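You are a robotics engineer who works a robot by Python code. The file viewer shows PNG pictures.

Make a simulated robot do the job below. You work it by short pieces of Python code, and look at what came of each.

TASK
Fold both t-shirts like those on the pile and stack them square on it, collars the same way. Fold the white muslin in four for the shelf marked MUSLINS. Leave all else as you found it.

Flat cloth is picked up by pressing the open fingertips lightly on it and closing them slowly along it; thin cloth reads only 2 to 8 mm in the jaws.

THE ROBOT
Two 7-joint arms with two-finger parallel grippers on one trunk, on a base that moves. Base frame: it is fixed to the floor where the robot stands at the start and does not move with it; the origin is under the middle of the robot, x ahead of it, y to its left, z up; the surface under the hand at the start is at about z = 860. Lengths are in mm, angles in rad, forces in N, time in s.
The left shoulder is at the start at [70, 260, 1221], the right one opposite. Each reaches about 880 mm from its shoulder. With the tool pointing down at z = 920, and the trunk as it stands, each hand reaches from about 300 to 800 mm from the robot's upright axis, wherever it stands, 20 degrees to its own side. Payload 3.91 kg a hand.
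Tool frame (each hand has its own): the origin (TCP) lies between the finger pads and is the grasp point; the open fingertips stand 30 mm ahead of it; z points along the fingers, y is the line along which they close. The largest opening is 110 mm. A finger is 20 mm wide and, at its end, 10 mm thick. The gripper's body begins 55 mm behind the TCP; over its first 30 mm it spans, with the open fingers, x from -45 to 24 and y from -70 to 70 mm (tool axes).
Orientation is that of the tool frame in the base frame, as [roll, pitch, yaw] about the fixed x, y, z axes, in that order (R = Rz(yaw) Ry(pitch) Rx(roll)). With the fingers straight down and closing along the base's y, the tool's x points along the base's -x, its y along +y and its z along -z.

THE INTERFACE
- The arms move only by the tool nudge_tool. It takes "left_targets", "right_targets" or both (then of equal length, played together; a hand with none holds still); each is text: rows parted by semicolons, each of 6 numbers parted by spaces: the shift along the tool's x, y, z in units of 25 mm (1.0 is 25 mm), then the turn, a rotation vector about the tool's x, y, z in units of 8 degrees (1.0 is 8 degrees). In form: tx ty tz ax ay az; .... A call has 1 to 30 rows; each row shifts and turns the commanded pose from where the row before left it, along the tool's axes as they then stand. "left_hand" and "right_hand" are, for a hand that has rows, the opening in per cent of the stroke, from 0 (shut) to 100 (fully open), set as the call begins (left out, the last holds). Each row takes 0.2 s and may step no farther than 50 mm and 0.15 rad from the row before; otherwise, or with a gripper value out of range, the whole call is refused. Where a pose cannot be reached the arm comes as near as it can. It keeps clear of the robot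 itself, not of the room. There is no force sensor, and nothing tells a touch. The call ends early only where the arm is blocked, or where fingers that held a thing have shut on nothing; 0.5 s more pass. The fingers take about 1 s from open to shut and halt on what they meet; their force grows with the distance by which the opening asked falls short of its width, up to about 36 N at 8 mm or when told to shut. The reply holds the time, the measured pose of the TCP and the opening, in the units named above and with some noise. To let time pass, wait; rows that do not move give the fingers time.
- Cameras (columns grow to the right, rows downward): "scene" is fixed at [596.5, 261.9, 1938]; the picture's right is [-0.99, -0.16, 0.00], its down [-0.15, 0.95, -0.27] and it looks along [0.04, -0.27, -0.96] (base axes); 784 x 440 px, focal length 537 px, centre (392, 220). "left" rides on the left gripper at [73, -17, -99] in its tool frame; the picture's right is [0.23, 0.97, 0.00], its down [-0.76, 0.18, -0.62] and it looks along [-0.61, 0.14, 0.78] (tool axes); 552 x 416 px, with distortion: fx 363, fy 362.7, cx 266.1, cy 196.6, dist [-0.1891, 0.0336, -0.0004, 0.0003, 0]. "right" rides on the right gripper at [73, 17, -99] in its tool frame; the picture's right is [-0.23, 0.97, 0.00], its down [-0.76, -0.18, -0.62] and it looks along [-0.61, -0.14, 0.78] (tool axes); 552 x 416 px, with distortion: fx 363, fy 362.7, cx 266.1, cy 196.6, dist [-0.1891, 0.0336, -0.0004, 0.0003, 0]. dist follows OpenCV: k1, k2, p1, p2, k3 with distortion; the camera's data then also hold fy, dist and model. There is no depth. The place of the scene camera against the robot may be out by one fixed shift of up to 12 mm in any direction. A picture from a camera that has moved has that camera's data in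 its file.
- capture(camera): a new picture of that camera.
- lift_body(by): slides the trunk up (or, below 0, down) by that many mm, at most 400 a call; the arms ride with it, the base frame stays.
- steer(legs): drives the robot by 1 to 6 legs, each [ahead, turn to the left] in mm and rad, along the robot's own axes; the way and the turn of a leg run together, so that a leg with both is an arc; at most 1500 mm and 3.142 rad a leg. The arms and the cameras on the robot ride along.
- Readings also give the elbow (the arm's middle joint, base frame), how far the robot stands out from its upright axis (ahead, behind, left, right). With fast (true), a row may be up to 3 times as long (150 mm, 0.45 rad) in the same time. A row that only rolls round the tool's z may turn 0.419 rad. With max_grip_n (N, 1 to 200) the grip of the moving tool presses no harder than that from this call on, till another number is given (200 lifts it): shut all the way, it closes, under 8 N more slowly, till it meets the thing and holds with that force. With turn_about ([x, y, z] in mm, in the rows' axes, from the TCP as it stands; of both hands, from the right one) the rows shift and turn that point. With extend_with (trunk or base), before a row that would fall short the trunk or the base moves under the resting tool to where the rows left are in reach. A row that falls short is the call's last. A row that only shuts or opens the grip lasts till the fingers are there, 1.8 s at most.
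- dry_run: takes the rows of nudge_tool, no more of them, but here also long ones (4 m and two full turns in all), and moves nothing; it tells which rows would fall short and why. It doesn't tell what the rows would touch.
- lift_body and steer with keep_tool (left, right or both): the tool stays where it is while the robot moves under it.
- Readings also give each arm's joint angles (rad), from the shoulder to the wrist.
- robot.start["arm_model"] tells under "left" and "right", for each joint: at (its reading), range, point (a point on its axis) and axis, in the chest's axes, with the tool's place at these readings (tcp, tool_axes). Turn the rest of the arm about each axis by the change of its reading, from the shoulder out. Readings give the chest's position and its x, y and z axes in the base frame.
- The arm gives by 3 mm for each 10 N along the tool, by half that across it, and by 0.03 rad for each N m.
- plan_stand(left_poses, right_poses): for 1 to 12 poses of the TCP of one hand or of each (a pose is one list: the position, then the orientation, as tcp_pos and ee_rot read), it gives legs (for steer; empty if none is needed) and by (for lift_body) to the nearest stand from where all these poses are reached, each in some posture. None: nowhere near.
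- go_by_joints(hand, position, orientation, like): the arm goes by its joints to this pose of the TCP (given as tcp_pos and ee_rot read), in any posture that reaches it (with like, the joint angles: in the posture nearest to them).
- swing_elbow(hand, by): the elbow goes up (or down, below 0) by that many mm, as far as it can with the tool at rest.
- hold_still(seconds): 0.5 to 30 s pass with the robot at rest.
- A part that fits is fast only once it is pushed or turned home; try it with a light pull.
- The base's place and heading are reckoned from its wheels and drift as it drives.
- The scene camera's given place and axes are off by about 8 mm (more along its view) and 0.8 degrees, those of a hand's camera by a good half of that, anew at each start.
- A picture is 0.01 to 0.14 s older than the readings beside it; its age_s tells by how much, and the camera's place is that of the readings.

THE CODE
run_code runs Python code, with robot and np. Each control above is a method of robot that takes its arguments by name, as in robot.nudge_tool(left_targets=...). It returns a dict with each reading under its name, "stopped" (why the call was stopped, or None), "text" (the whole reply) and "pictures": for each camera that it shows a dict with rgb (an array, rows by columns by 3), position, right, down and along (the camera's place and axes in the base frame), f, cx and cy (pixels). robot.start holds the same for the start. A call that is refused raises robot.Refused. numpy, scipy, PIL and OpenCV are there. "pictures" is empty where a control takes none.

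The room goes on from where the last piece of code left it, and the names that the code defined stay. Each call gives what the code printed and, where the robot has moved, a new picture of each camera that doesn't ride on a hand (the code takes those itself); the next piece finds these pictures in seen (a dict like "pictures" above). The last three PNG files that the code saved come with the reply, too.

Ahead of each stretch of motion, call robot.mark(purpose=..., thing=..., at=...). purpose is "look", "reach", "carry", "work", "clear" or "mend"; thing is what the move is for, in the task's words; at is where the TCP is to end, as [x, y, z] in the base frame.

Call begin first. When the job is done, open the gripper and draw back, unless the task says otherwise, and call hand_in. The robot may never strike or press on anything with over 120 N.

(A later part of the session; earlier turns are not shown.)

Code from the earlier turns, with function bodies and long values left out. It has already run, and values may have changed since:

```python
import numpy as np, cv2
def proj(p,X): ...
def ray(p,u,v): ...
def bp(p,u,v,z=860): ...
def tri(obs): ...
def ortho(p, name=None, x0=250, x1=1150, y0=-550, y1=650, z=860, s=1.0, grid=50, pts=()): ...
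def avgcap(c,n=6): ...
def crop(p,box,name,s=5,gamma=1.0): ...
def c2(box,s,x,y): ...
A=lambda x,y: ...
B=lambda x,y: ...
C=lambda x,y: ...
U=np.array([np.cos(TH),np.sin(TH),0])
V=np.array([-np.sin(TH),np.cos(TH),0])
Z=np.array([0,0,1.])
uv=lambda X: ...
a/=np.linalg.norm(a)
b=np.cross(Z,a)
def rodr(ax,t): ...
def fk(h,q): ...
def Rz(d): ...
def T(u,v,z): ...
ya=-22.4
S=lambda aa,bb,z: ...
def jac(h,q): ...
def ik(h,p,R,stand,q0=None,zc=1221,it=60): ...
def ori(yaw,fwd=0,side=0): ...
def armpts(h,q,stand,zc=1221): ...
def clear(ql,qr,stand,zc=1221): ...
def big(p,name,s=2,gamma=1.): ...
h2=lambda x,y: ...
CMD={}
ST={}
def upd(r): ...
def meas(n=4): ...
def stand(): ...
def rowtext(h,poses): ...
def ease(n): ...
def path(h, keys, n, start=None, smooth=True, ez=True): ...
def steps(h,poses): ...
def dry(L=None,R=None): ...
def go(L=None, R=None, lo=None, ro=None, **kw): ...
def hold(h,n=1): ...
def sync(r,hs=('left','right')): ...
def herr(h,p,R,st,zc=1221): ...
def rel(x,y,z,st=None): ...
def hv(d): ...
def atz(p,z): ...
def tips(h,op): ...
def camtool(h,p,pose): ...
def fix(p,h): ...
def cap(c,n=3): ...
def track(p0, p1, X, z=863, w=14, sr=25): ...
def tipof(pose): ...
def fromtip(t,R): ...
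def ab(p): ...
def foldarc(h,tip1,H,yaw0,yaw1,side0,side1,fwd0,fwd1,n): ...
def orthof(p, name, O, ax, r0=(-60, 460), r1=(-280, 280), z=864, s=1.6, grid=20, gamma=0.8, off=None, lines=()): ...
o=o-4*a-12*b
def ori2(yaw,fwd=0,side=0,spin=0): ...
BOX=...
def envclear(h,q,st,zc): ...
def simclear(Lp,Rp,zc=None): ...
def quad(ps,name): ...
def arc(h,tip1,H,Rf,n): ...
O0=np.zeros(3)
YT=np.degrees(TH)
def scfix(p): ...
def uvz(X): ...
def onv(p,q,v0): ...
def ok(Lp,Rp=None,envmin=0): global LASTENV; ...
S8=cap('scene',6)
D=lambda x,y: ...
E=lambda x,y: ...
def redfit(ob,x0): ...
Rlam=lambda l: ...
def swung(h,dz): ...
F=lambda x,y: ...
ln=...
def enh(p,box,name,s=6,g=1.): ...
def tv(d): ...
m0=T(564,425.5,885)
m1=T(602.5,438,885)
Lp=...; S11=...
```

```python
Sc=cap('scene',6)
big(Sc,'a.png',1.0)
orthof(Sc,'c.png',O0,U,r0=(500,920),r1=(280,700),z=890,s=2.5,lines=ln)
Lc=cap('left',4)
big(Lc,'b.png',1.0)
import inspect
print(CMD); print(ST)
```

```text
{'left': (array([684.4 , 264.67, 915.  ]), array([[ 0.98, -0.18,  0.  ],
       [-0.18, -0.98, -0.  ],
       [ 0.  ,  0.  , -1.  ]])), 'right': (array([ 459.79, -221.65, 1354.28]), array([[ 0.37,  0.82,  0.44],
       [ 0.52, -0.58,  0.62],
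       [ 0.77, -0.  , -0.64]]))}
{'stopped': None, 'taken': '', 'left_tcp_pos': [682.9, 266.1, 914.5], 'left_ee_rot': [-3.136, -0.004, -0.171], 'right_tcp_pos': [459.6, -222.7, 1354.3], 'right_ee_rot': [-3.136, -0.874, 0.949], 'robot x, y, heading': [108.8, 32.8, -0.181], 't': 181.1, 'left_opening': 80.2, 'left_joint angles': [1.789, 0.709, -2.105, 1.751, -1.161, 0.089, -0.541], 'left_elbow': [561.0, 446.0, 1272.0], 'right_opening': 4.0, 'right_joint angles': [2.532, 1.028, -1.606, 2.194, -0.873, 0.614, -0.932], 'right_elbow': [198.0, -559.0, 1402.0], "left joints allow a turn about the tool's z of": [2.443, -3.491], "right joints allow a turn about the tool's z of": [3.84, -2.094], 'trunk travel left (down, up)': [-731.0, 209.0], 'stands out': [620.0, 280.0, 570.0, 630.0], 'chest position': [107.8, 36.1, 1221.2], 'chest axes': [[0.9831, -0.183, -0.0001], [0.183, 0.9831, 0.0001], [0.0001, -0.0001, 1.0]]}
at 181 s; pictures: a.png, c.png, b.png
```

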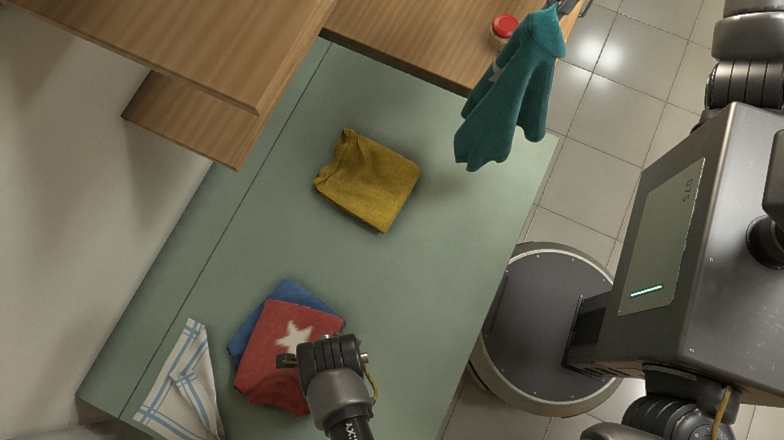

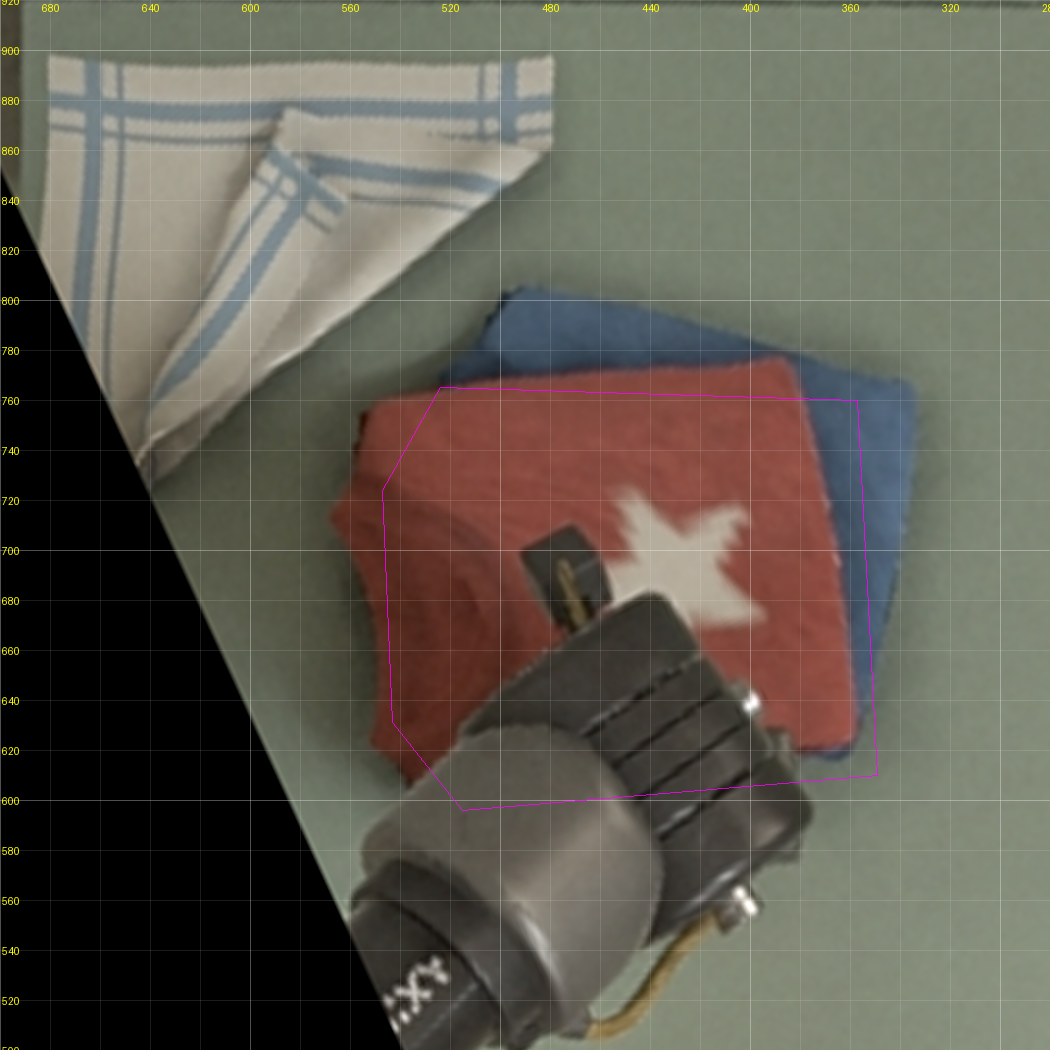

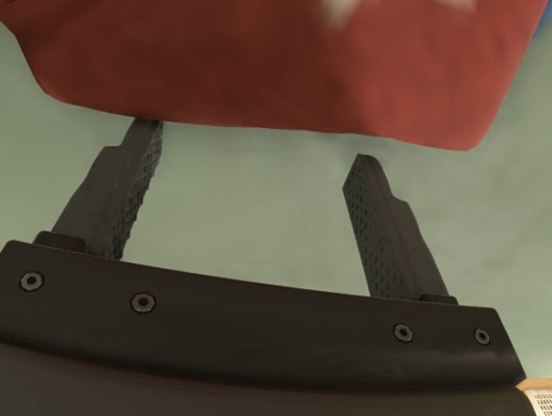

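```python
orthof(Sc,'a.png',o,a,r0=(160,440),r1=(-140,140),z=880,s=3.2,gamma=.6)
Rc=cap('right',4); big(Rc,'b.png',.8)
print(o,a,b,np.degrees(ya) if abs(ya)<4 else ya, YT, uv(S(198,0,880)), uv(S(390,0,880)))
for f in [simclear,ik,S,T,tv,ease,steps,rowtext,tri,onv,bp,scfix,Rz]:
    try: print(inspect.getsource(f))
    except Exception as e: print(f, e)
print(BOX)
```

```text
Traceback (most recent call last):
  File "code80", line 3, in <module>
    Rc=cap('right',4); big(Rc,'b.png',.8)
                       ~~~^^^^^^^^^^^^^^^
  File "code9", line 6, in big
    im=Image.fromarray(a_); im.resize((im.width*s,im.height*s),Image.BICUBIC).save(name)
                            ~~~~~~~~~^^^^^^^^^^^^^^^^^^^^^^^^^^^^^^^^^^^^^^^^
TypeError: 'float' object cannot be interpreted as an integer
at 181 s; pictures: a.png
```

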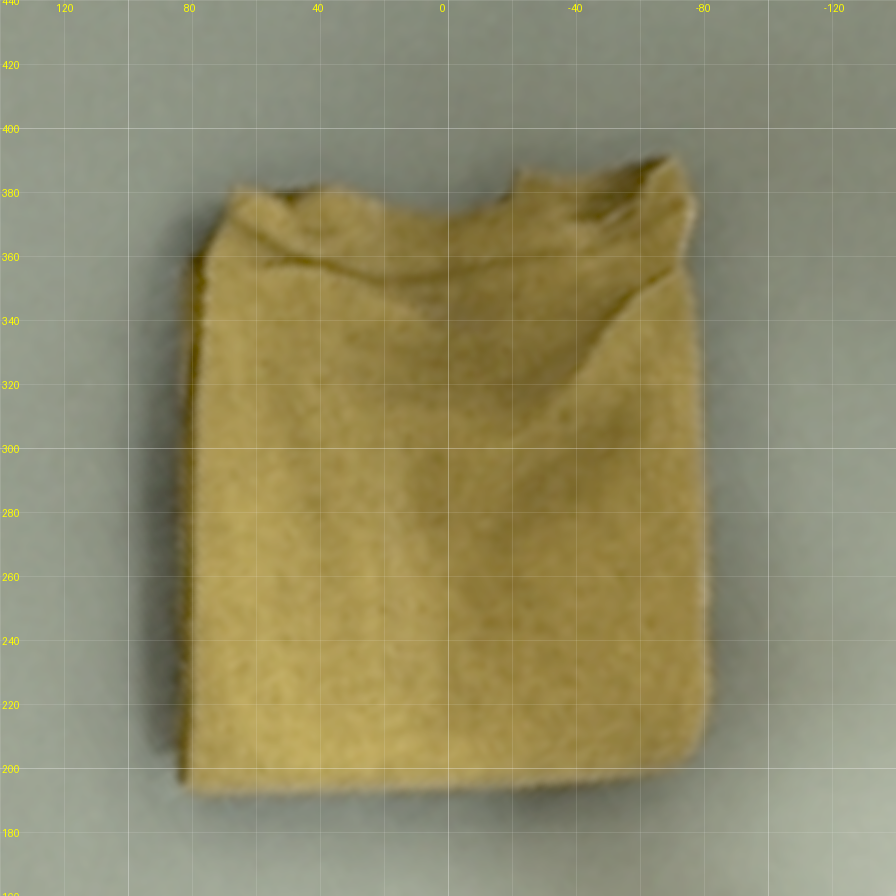

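```python
print(o,a,b,ya,YT, uv(S(195,0,880)), uv(S(390,0,880)))
print(BOX)
big(Rc,'b.png')
```

```text
[436.72  -6.22 863.  ] [ 0.92 -0.38  0.  ] [ 0.38  0.92 -0.  ] -22.4 -15.399999999999999 [616.  86.] [810.  62.]
{'low': ((820, 1040), (-900, 248), (1178, 1204)), 'up': ((710, 1040), (-900, 248), (1460, 1486)), 'wall': ((-900, 1100), (765, 900), (0, 2500)), 'back': ((1022, 1200), (-900, 900), (0, 2500)), 'unit': ((-900, -100), (405, 900), (0, 2200)), 'jar': ((550, 640), (-420, -325), (0, 1000)), 'handle': ((610, 800), (705, 900), (975, 1050))}
at 181 s; pictures: b.png
```

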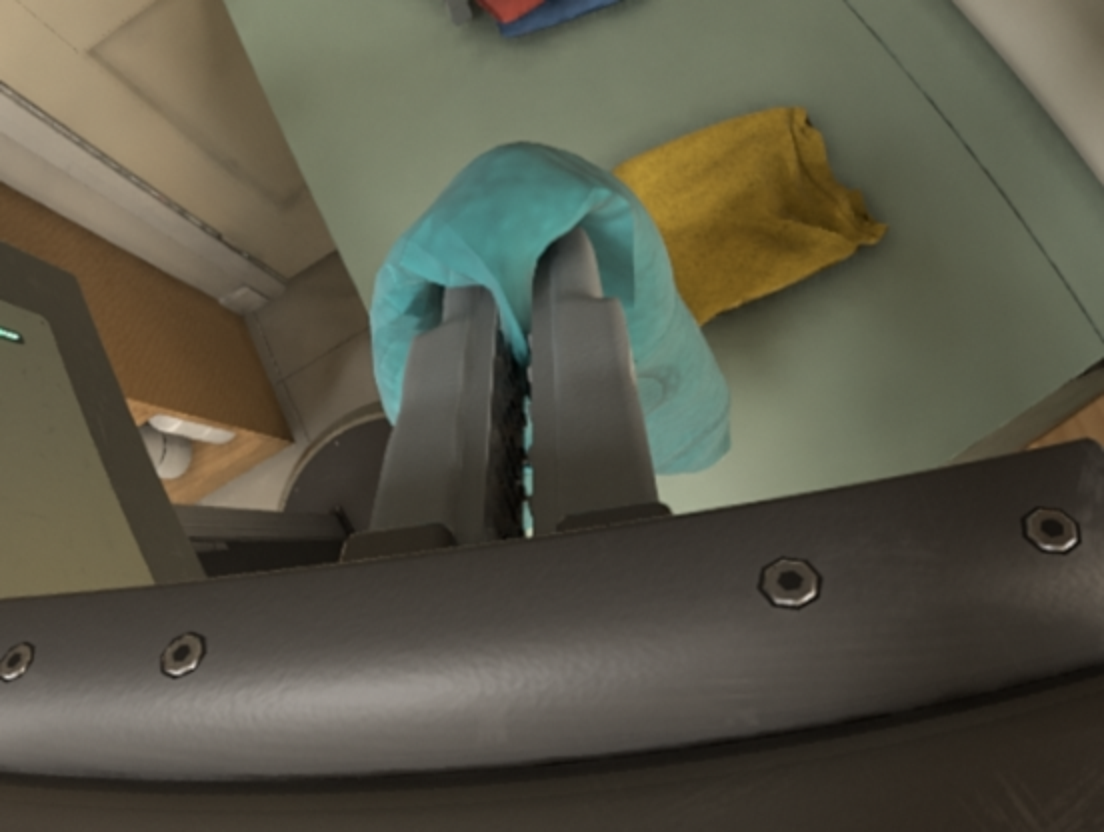

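```python
for px in [(455,160),(470,170),(505,160),(540,140),(525,140),(455,135)]:
    print(px,[uvz(bp(scfix(Sc),*px,z)) for z in (900,960)])
R0=CMD['left'][1]; Rg=ori2(ya,10,0,90)
Lp=path('left',[(*fromtip(T(577,425,925),ori2(YT+14,1,0,0)),.2),(*fromtip(T(610,250,965),ori2(ya,6,0,62)),.62),(*fromtip(S(212,0,918),Rg),1)],15)
if ok(Lp):
    robot.mark(purpose='reach',thing='folded yellow t-shirt',at=list(Lp[-1][0]))
    go(Lp,lo=52)
    Lc=cap('left',4); big(Lc,'b.png',2,.7); Rc=cap('right',4); big(Rc,'a.png',2,.7)
```

```text
(455, 160) [array([555., -31., 900.]), array([551.,  -6., 960.])]
(470, 170) [array([518., -23., 900.]), array([517.,   2., 960.])]
(505, 160) [array([460., -74., 900.]), array([463., -46., 960.])]
(540, 140) [array([ 410., -146.,  900.]), array([ 415., -114.,  960.])]
(525, 140) [array([ 439., -133.,  900.]), array([ 442., -102.,  960.])]
(455, 135) [array([576., -83., 900.]), array([572., -54., 960.])]
clear 229 at 14 ikerr 0 0 env {} qend [ 1.71 -0.05 -1.83  1.5  -1.27 -0.01  1.35] [ 2.53  1.03 -1.61  2.19 -0.87  0.61 -0.93]
L steps [45.69  0.15]
every row is in reach
left at [626.8, -84.1, 946.7] err [-1.1  0.9 -0.8] [ 5. -2.  5.] open 52.3 q [1.733, -0.065, -1.874, 1.503, -1.237, 0.012, 1.37] elb [517. 306.] 1273.0
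at 185 s; pictures: scene, b.png, a.png
```

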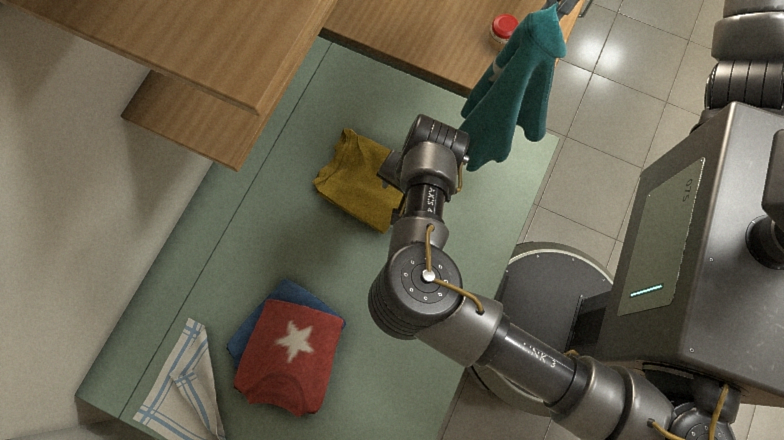

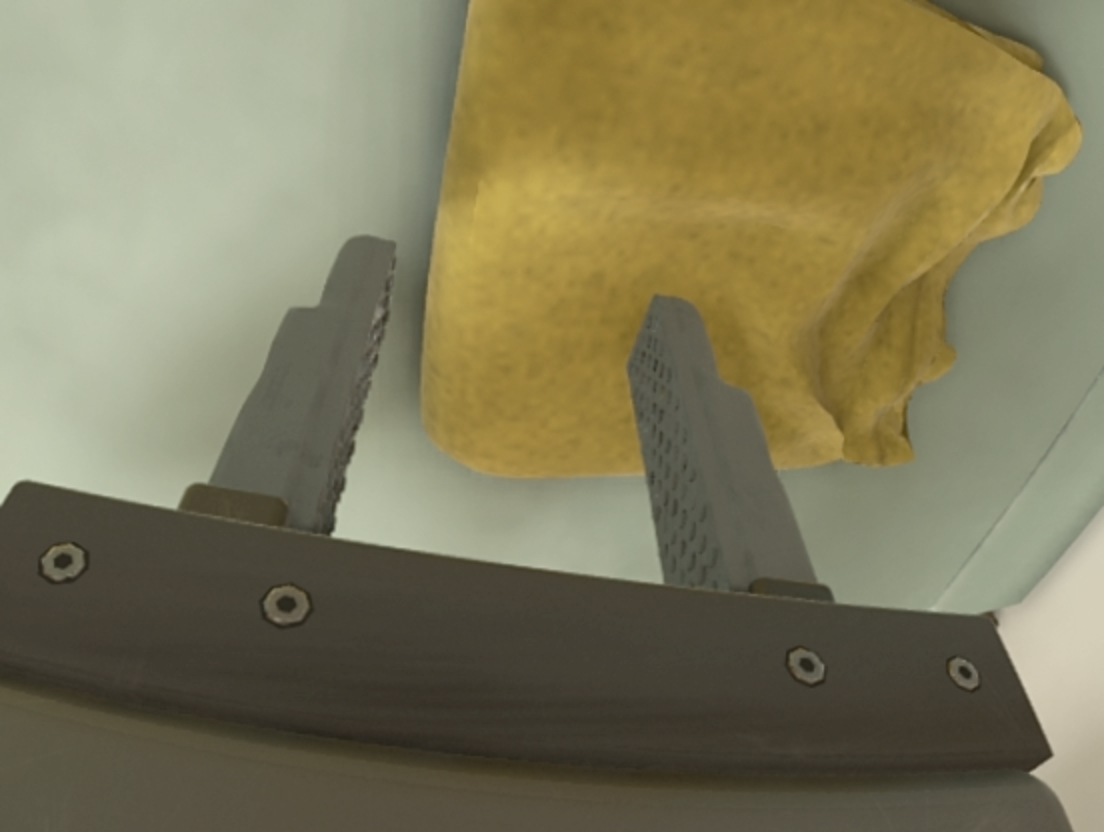

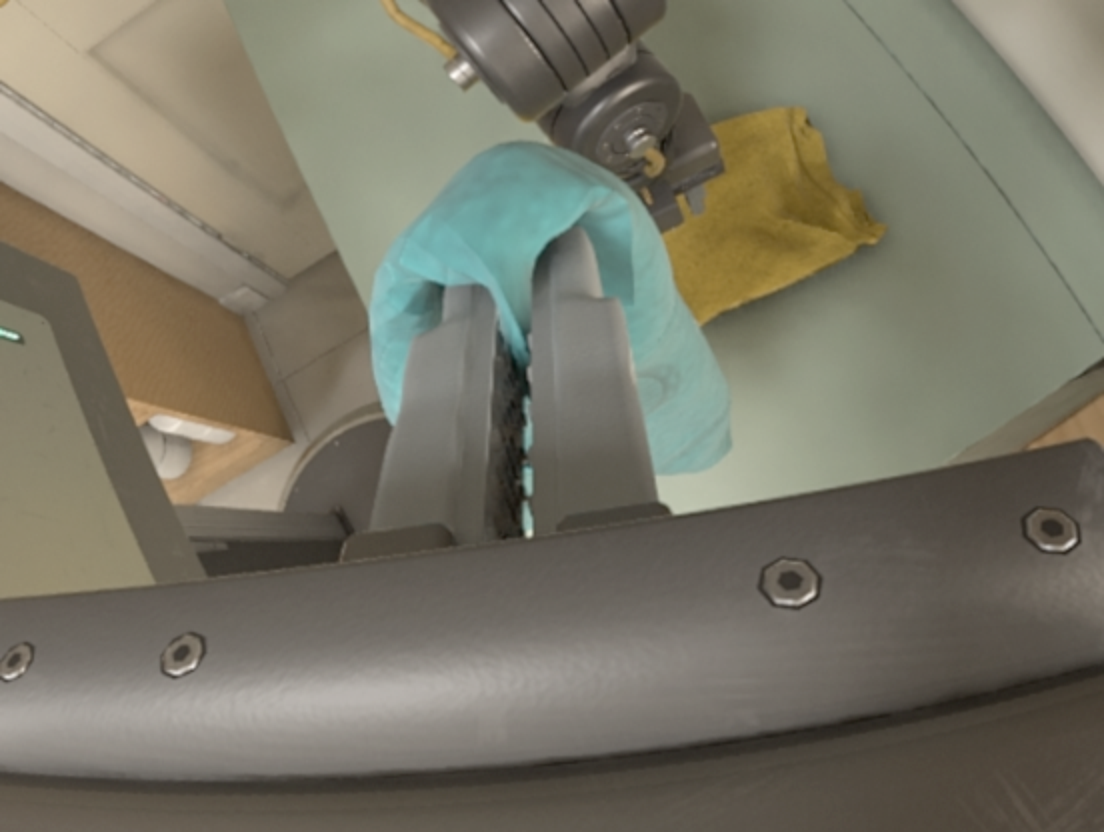

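```python
for q in [(423,400),(430,280),(445,160),(468,10),(490,475),(700,472),(840,462)]:
    print(q,[ab(bp(Lc,*h2(*q),z)) for z in (865,872,880,888)])
Sc=cap('scene',6)
orthof(Sc,'c.png',O0,U,r0=(560,840),r1=(300,600),z=894,s=3.4,lines=ln)
```

```text
(423, 400) [array([203.1, -70.7, 865. ]), array([201.9, -64.8, 872. ]), array([200.5, -58.1, 880. ]), array([199.1, -51.4, 888. ])]
(430, 280) [array([198.8, -25.8, 865. ]), array([197.7, -21.6, 872. ]), array([196.5, -16.9, 880. ]), array([195.3, -12.2, 888. ])]
(445, 160) [array([197. ,  10.7, 865. ]), array([196. ,  13.4, 872. ]), array([194.9,  16.5, 880. ]), array([193.8,  19.6, 888. ])]
(468, 10) [array([195.7,  49. , 865. ]), array([194.8,  50.2, 872. ]), array([193.7,  51.6, 880. ]), array([192.7,  53. , 888. ])]
(490, 475) [array([ 232.1, -104. ,  865. ]), array([229.7, -96.8, 872. ]), array([227.1, -88.6, 880. ]), array([224.4, -80.4, 888. ])]
(700, 472) [array([315.5, -98.1, 865. ]), array([309.9, -91.2, 872. ]), array([303.6, -83.3, 880. ]), array([297.2, -75.3, 888. ])]
(840, 462) [array([380. , -89.7, 865. ]), array([372. , -83.1, 872. ]), array([362.7, -75.5, 880. ]), array([353.5, -68. , 888. ])]
at 185 s; pictures: c.png
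```

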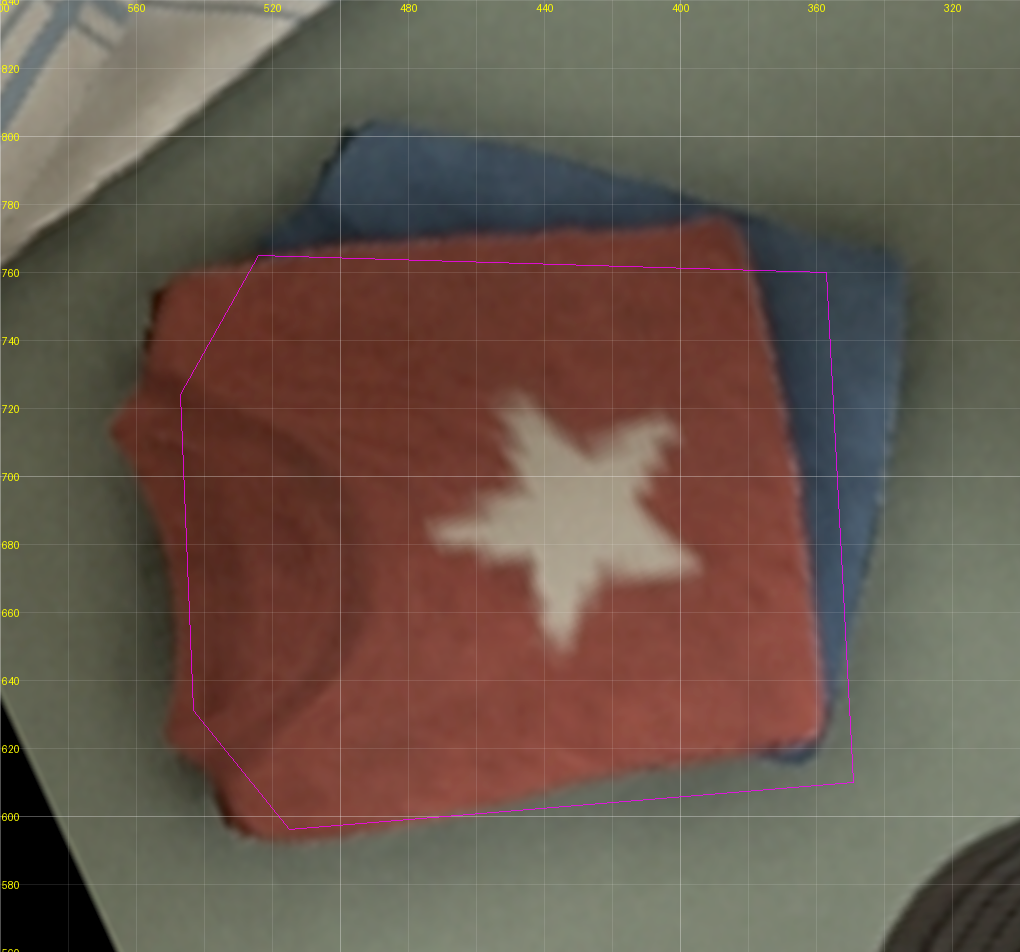

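```python
Lp=path('left',[fromtip(S(217,-1,868),Rg)],5)
if ok(Lp):
    robot.mark(purpose='reach',thing='folded yellow t-shirt',at=list(Lp[-1][0]))
    r=go(Lp)
    L1=cap('left',3)
    e=np.array(r['left_tcp_pos'])-CMD['left'][0]
    if e[2]<4:
        r=go(hold('left'),lo=0,max_grip_n=10)
    L2=cap('left',3); quad([L1,L2],'b.png')
```

```text
clear 233 at 0 ikerr 0 0 env {} qend [ 1.65 -0.08 -1.93  1.44 -1.17 -0.05  1.32] [ 2.53  1.03 -1.61  2.19 -0.87  0.62 -0.93]
L steps [12.71  0.  ]
every row is in reach
left at [631.4, -86.5, 897.2] err [-0.8  1.3 -0.3] [ 5. -2.  3.] open 52.3 q [1.641, -0.084, -1.927, 1.431, -1.183, -0.051, 1.319] elb [520. 300.] 1236.0
left at [630.8, -87.0, 897.9] err [-1.4  0.8  0.4] [ 2. -4.  3.] open 7.6 q [1.641, -0.082, -1.923, 1.435, -1.183, -0.056, 1.323] elb [520. 301.] 1236.0
at 190 s; pictures: scene, b.png
```

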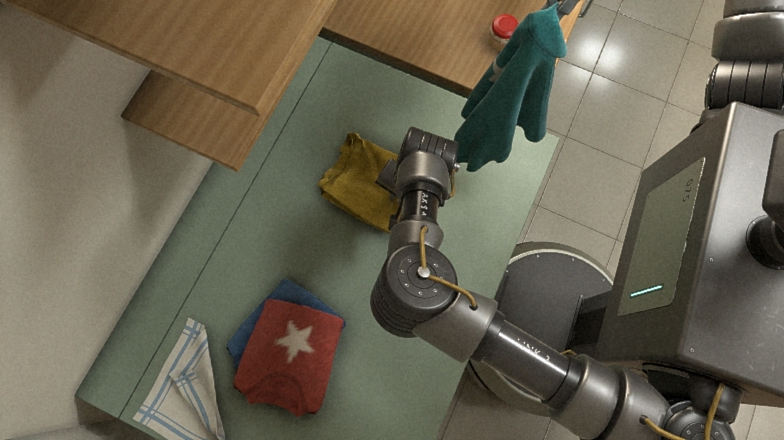

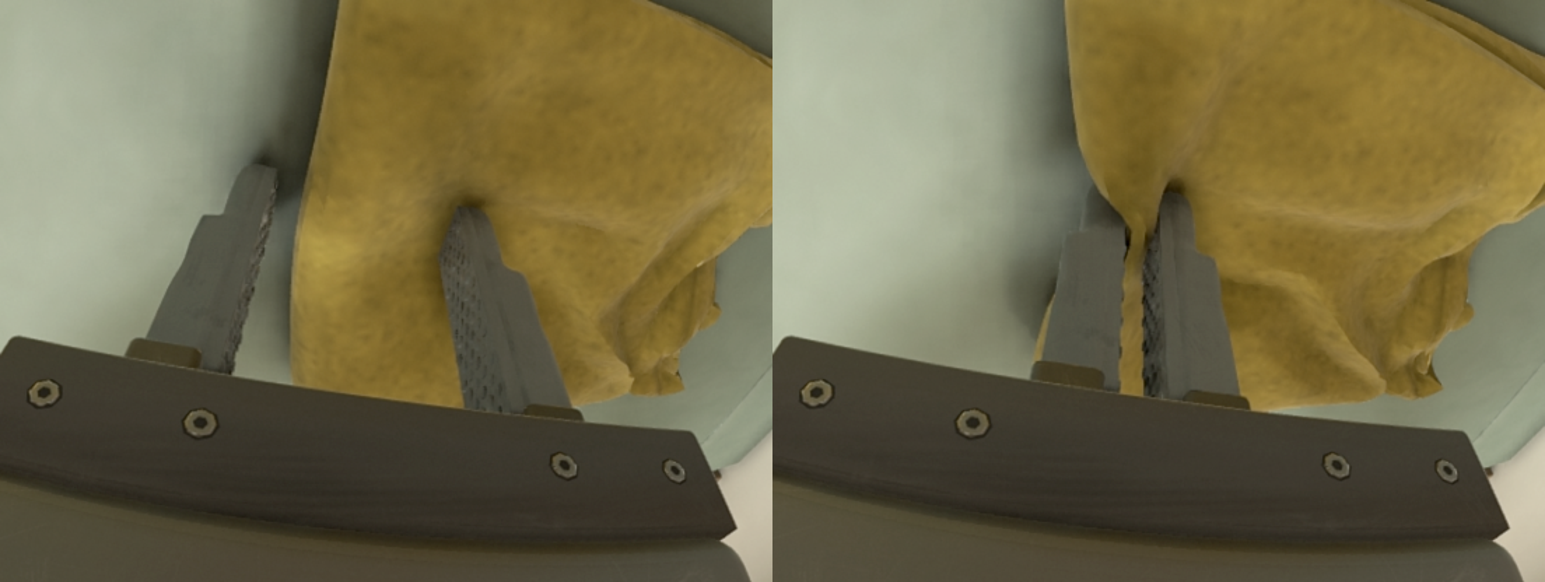

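```python
Lp=path('left',[(*fromtip(S(230,0,950),ori2(ya,10,0,90)),.42),(*fromtip(S(246,14,1040),ori2(ya,4,0,88)),.78),(*fromtip(S(246,50,1092),ori2(ya,0,0,76)),1)],12)
if ok(Lp):
    robot.mark(purpose='carry',thing='folded yellow t-shirt',at=list(Lp[-1][0]))
    r=go(Lp,lo=0,max_grip_n=22)
    L1=cap('left',3); R1=cap('right',3); quad([L1,R1],'b.png')
```

```text
clear 185 at 8 ikerr 0 0 env {'l_low': (70, 11), 'l_up': (61, 11)} qend [ 2.05 -0.1  -1.93  1.09 -1.45  0.6   0.69] [ 2.53  1.03 -1.61  2.19 -0.87  0.62 -0.93]
L steps [27.78  0.08]
every row is in reach
left at [682.4, -51.8, 1121.2] err [-0.8  1.9 -0.8] [-1. -1.  6.] open 5.6 q [2.14, -0.117, -2.124, 1.189, -1.204, 0.749, 0.84] elb [469. 286.] 1408.0
at 193 s; pictures: scene, b.png
```

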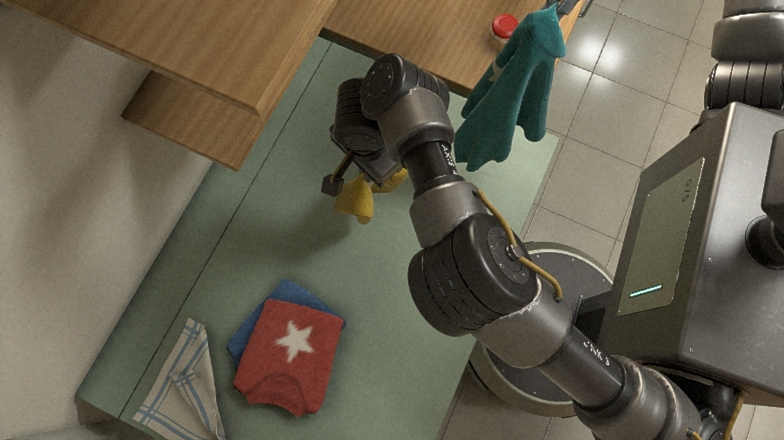

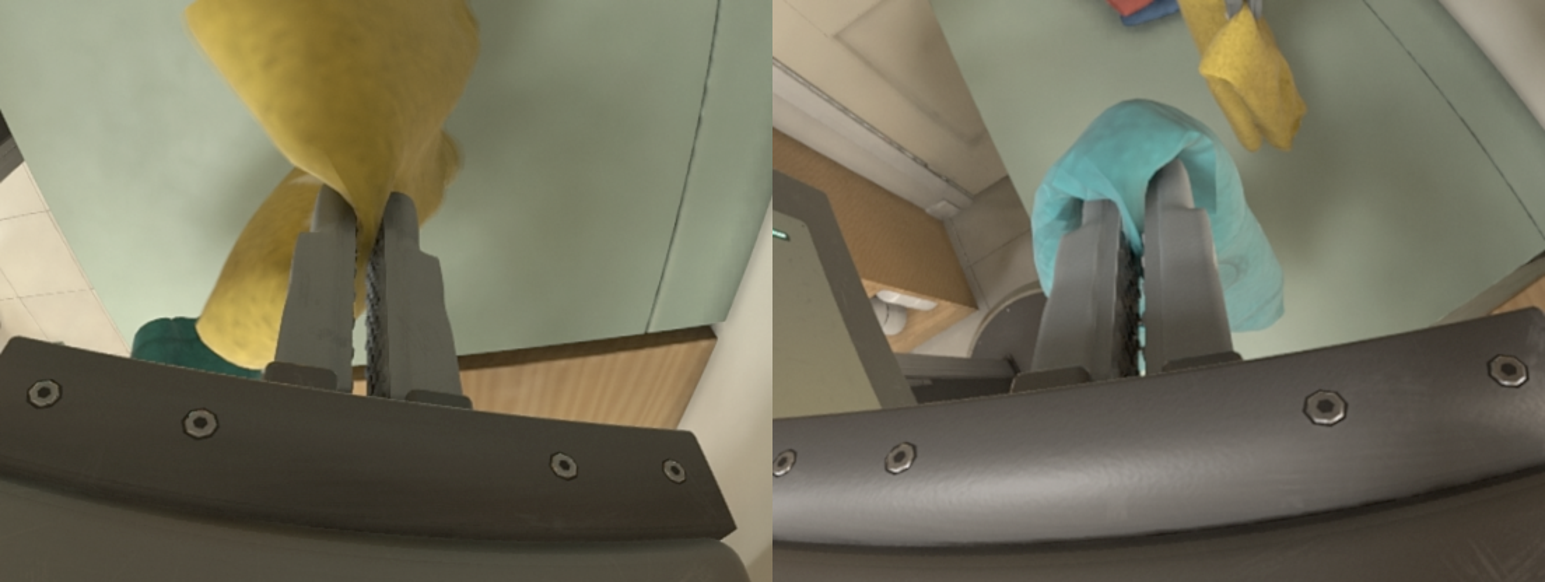

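```python
R1=cap('right',6); crop(R1,(270,0,410,130),'a.png',7,.8)
Sc=cap('scene',6); crop(Sc,(300,130,440,250),'b.png',7,.7)
tp=tipof(CMD['left'])
print(proj(R1,tp), uvz(tp), uvz(R1['position']))
for q in [(347,107),(365,105),(381,78),(307,50)]:
    print(q,[uvz(onv(R1,q,v)) for v in (40,70,100,130)])
```

```text
[338.27   9.19] [ 673.  130. 1092.] [ 509. -127. 1468.]
(347, 107) [array([ 631.,   40., 1017.]), array([652.,  70., 936.]), array([674., 100., 855.]), array([696., 130., 774.])]
(365, 105) [array([661.,  40., 988.]), array([689.,  70., 902.]), array([716., 100., 816.]), array([743., 130., 729.])]
(381, 78) [array([ 680.,   40., 1048.]), array([710.,  70., 973.]), array([741., 100., 897.]), array([772., 130., 821.])]
(307, 50) [array([ 584.,   40., 1191.]), array([ 597.,   70., 1141.]), array([ 611.,  100., 1092.]), array([ 624.,  130., 1042.])]
at 194 s; pictures: a.png, b.png
```

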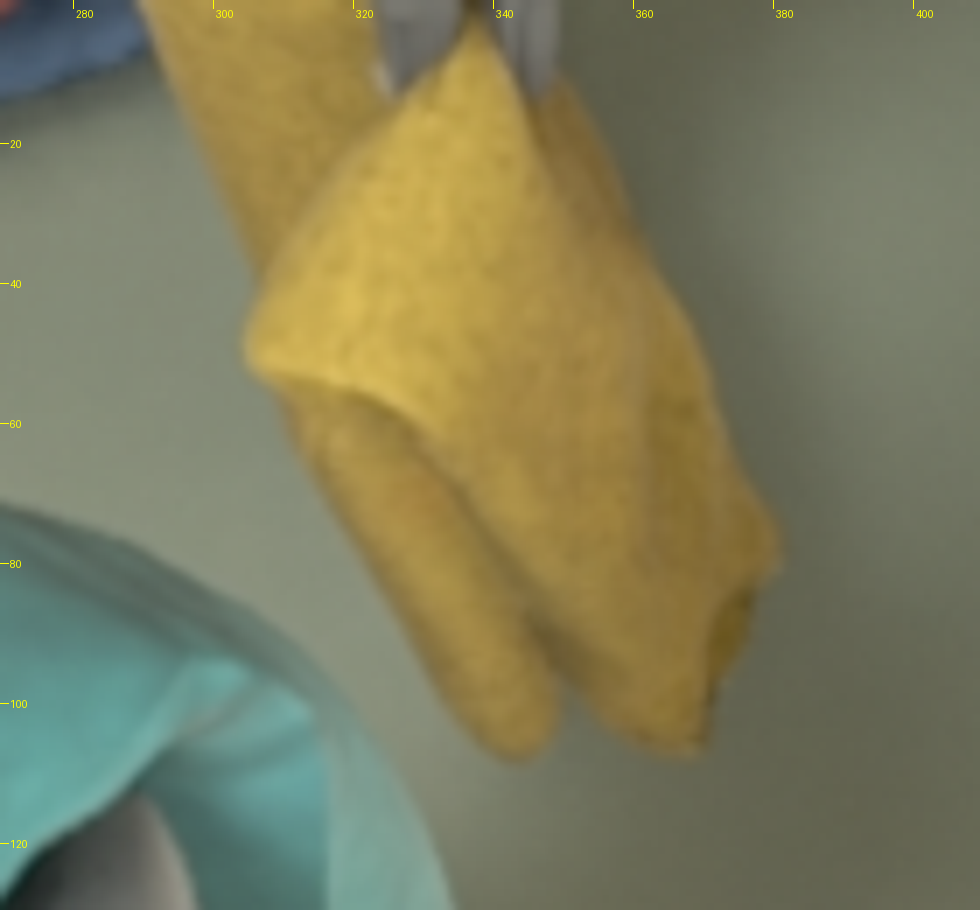

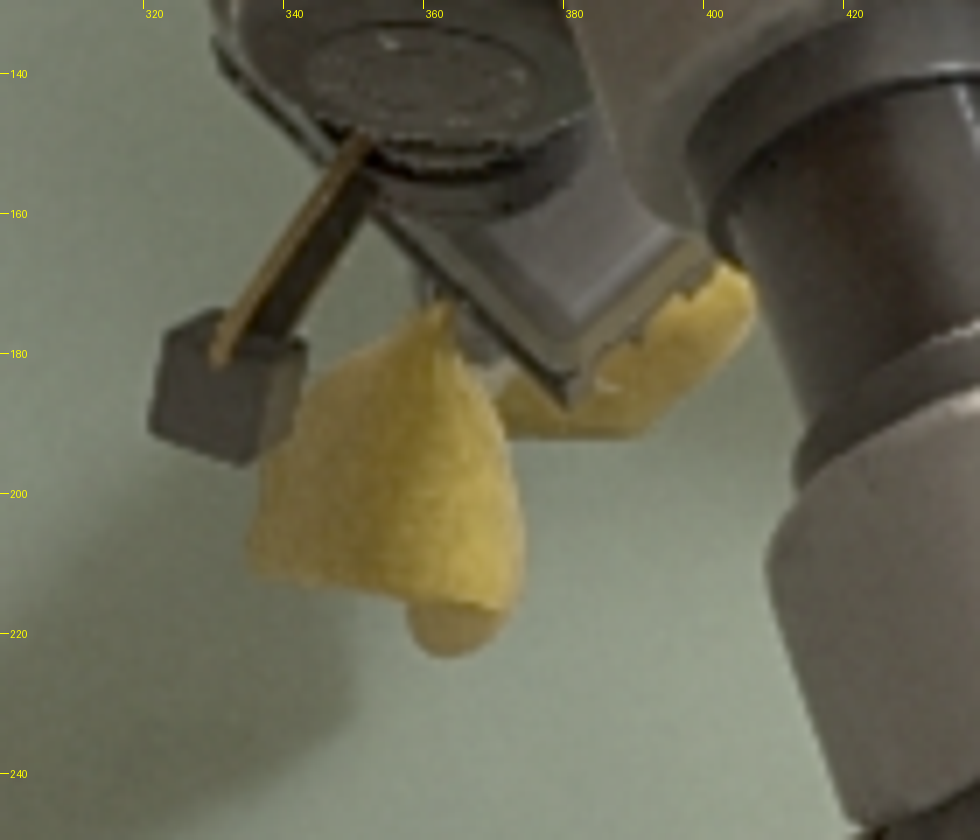

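```python
Fr=T(698,367.5,0); er=tv(99); nr=tv(9)
Pr=lambda s,w,z: Fr+s*er+w*nr+z*Z
yr=YT+9
Lp=path('left',[(*fromtip(T(660,260,1122),ori2(yr,0,0,38)),.35),(*fromtip(Pr(95,-4,1125),ori2(yr,0,6,8)),.72),(*fromtip(Pr(196,0,1115),ori2(yr,0,14,0)),1)],17)
if ok(Lp,envmin=20):
    robot.mark(purpose='carry',thing='folded yellow t-shirt',at=list(Lp[-1][0]))
    r=go(Lp)
    L1=cap('left',3); R1=cap('right',3); big(L1,'b.png',2,.75); big(R1,'a.png',2,.75)
```

```text
clear 209 at 0 ikerr 0 0 env {'l_low': (73, 0), 'l_up': (62, 6)} qend [ 2.21  0.4  -2.55  1.1  -1.4   0.62 -1.06] [ 2.53  1.03 -1.61  2.19 -0.87  0.62 -0.93]
L steps [44.26  0.11]
every row is in reach
left at [789.7, 357.9, 1143.5] err [-1.9  1.4 -0.6] [ 0. -2. -1.] open 5.5 q [2.224, 0.394, -2.576, 1.138, -1.361, 0.628, -1.025] elb [428. 483.] 1417.0
at 199 s; pictures: scene, b.png, a.png
```

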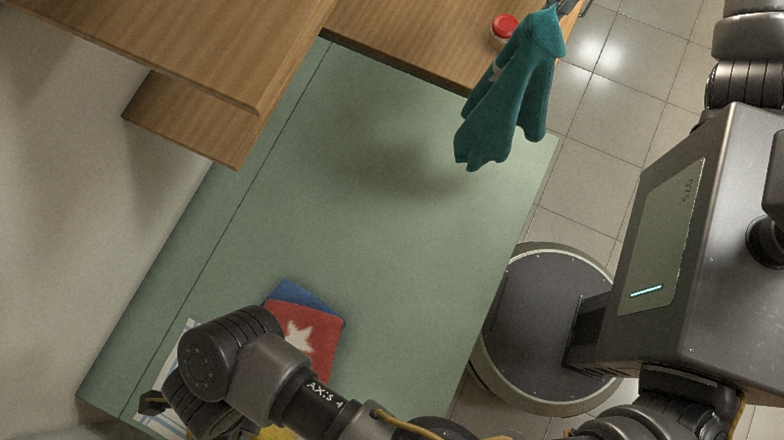

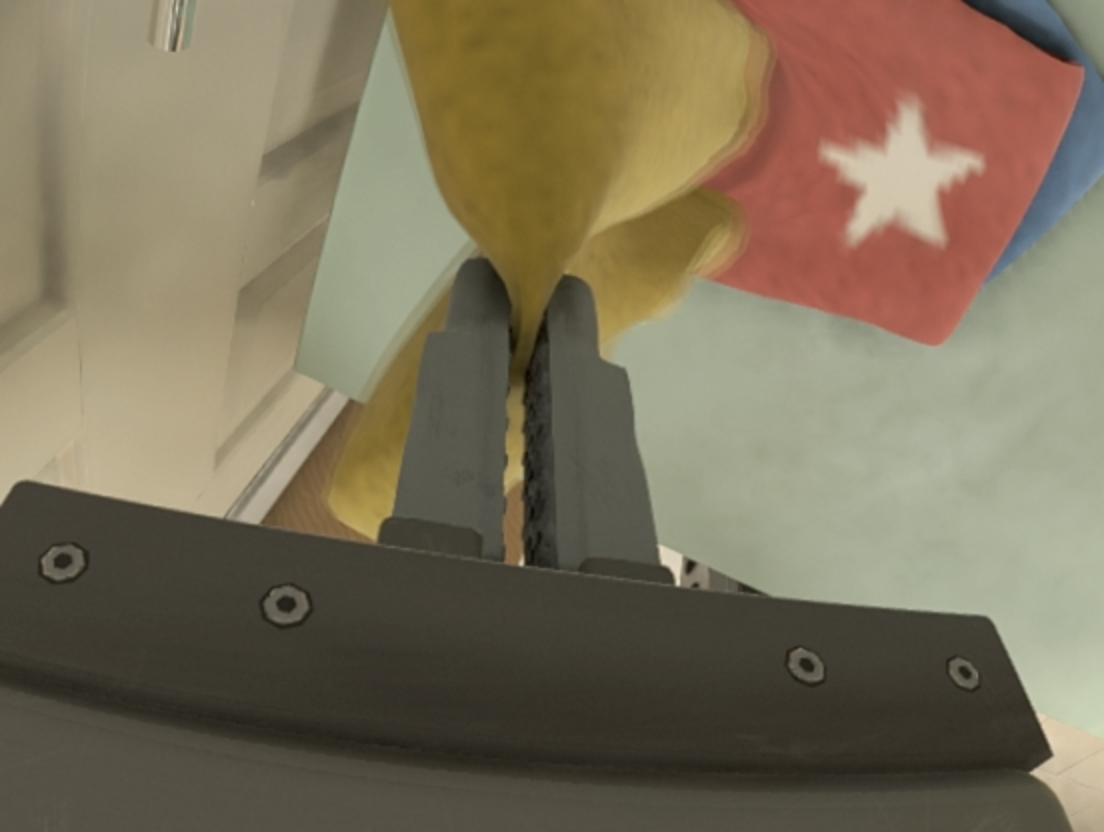

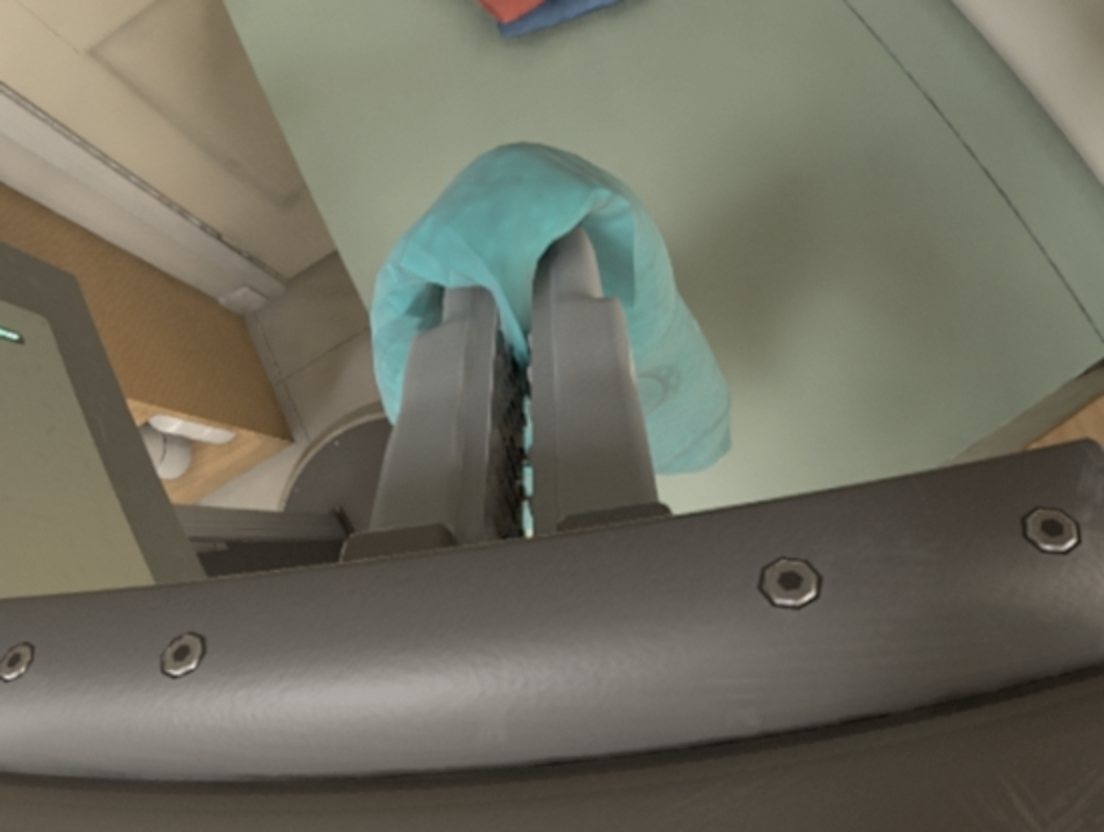

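```python
def sw(X): return np.array([(X-Fr)@er,(X-Fr)@nr,X[2]]).round(0)
La=cap('left',4); big(La,'b.png',2,.75)
for q in [(770,60),(755,130),(745,215),(715,275),(665,315),(330,495)]:
    print(q,[sw(bp(La,*h2(*q),z)) for z in (915,935,955,1090)])
for q in [(1083,67),(940,343)]: print(sw(bp(La,*h2(*q),892)))
```

```text
(770, 60) [array([146.,  35., 915.]), array([148.,  37., 935.]), array([150.,  40., 955.]), array([ 164.,   58., 1090.])]
(755, 130) [array([141.,   4., 915.]), array([144.,   9., 935.]), array([146.,  13., 955.]), array([ 162.,   43., 1090.])]
(745, 215) [array([131., -35., 915.]), array([134., -28., 935.]), array([137., -21., 955.]), array([ 157.,   25., 1090.])]
(715, 275) [array([133., -69., 915.]), array([136., -60., 935.]), array([139., -51., 955.]), array([ 158.,    9., 1090.])]
(665, 315) [array([149., -99., 915.]), array([151., -88., 935.]), array([153., -78., 955.]), array([ 166.,   -5., 1090.])]
(330, 495) [array([ 322., -321.,  915.]), array([ 314., -297.,  935.]), array([ 305., -273.,  955.]), array([ 248., -110., 1090.])]
[  9.  82. 892.]
[  3. -72. 892.]
at 202 s; pictures: b.png
```

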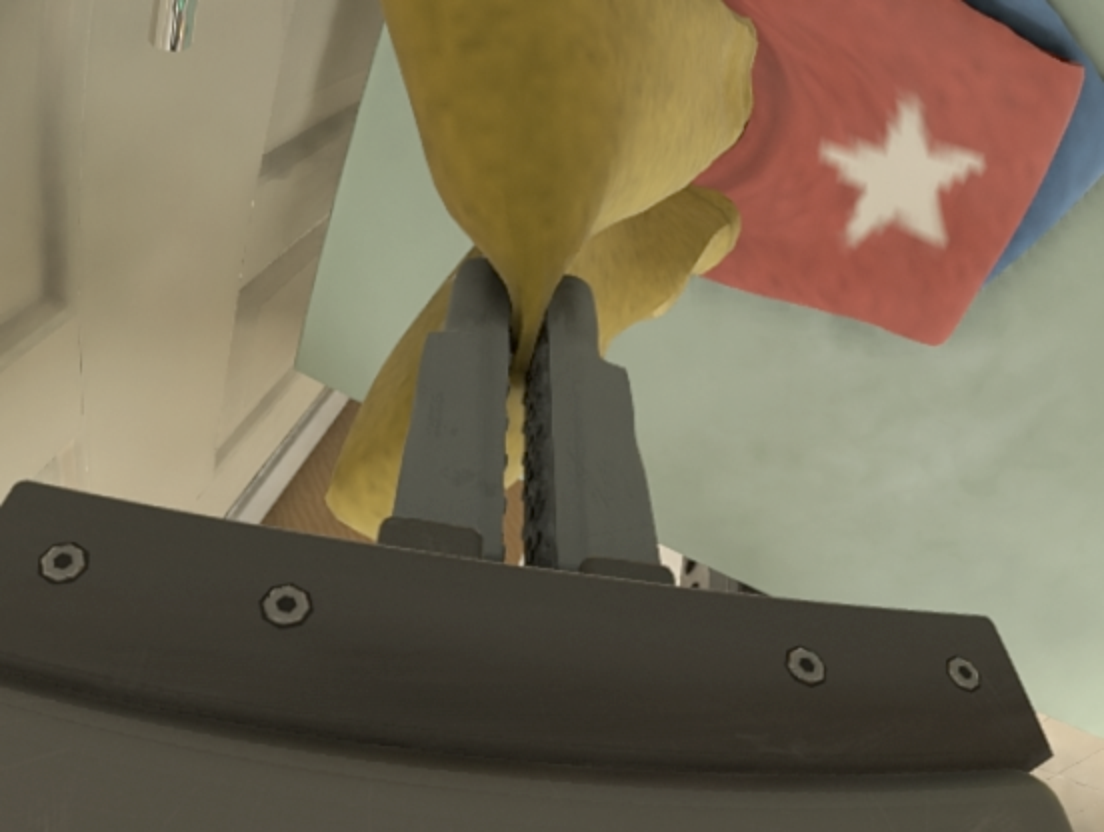

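```python
K=[(236,1100,12,.11),(250,1072,12,.22),(222,1060,14,.33),(160,1048,19,.48),(100,1010,26,.67),(60,962,33,.85),(42,930,36,1)]
Lp=path('left',[(*fromtip(Pr(s_,3,z_),ori2(yr,0,sd,0)),t_) for s_,z_,sd,t_ in K],24)
if ok(Lp,envmin=10):
    robot.mark(purpose='carry',thing='folded yellow t-shirt',at=list(Lp[-1][0]))
    r=go(Lp)
    L1=cap('left',3); big(L1,'b.png',2,.75)
    Sc=cap('scene',5); orthof(Sc,'c.png',O0,U,r0=(560,840),r1=(300,620),z=905,s=3,lines=ln)
```

```text
clear 383 at 23 ikerr 0 0 env {'l_low': (68, 22)} qend [ 1.76 -0.05 -2.5   0.99 -1.45  0.35 -0.61] [ 2.53  1.03 -1.61  2.19 -0.87  0.62 -0.93]
L steps [24.82  0.03]
every row is in reach
left at [775.2, 194.7, 954.0] err [-1.   1.9 -0.3] [-2.  0.  2.] open 5.5 q [1.763, -0.047, -2.499, 0.988, -1.449, 0.351, -0.609] elb [518. 324.] 1269.0
at 208 s; pictures: scene, b.png, c.png
```

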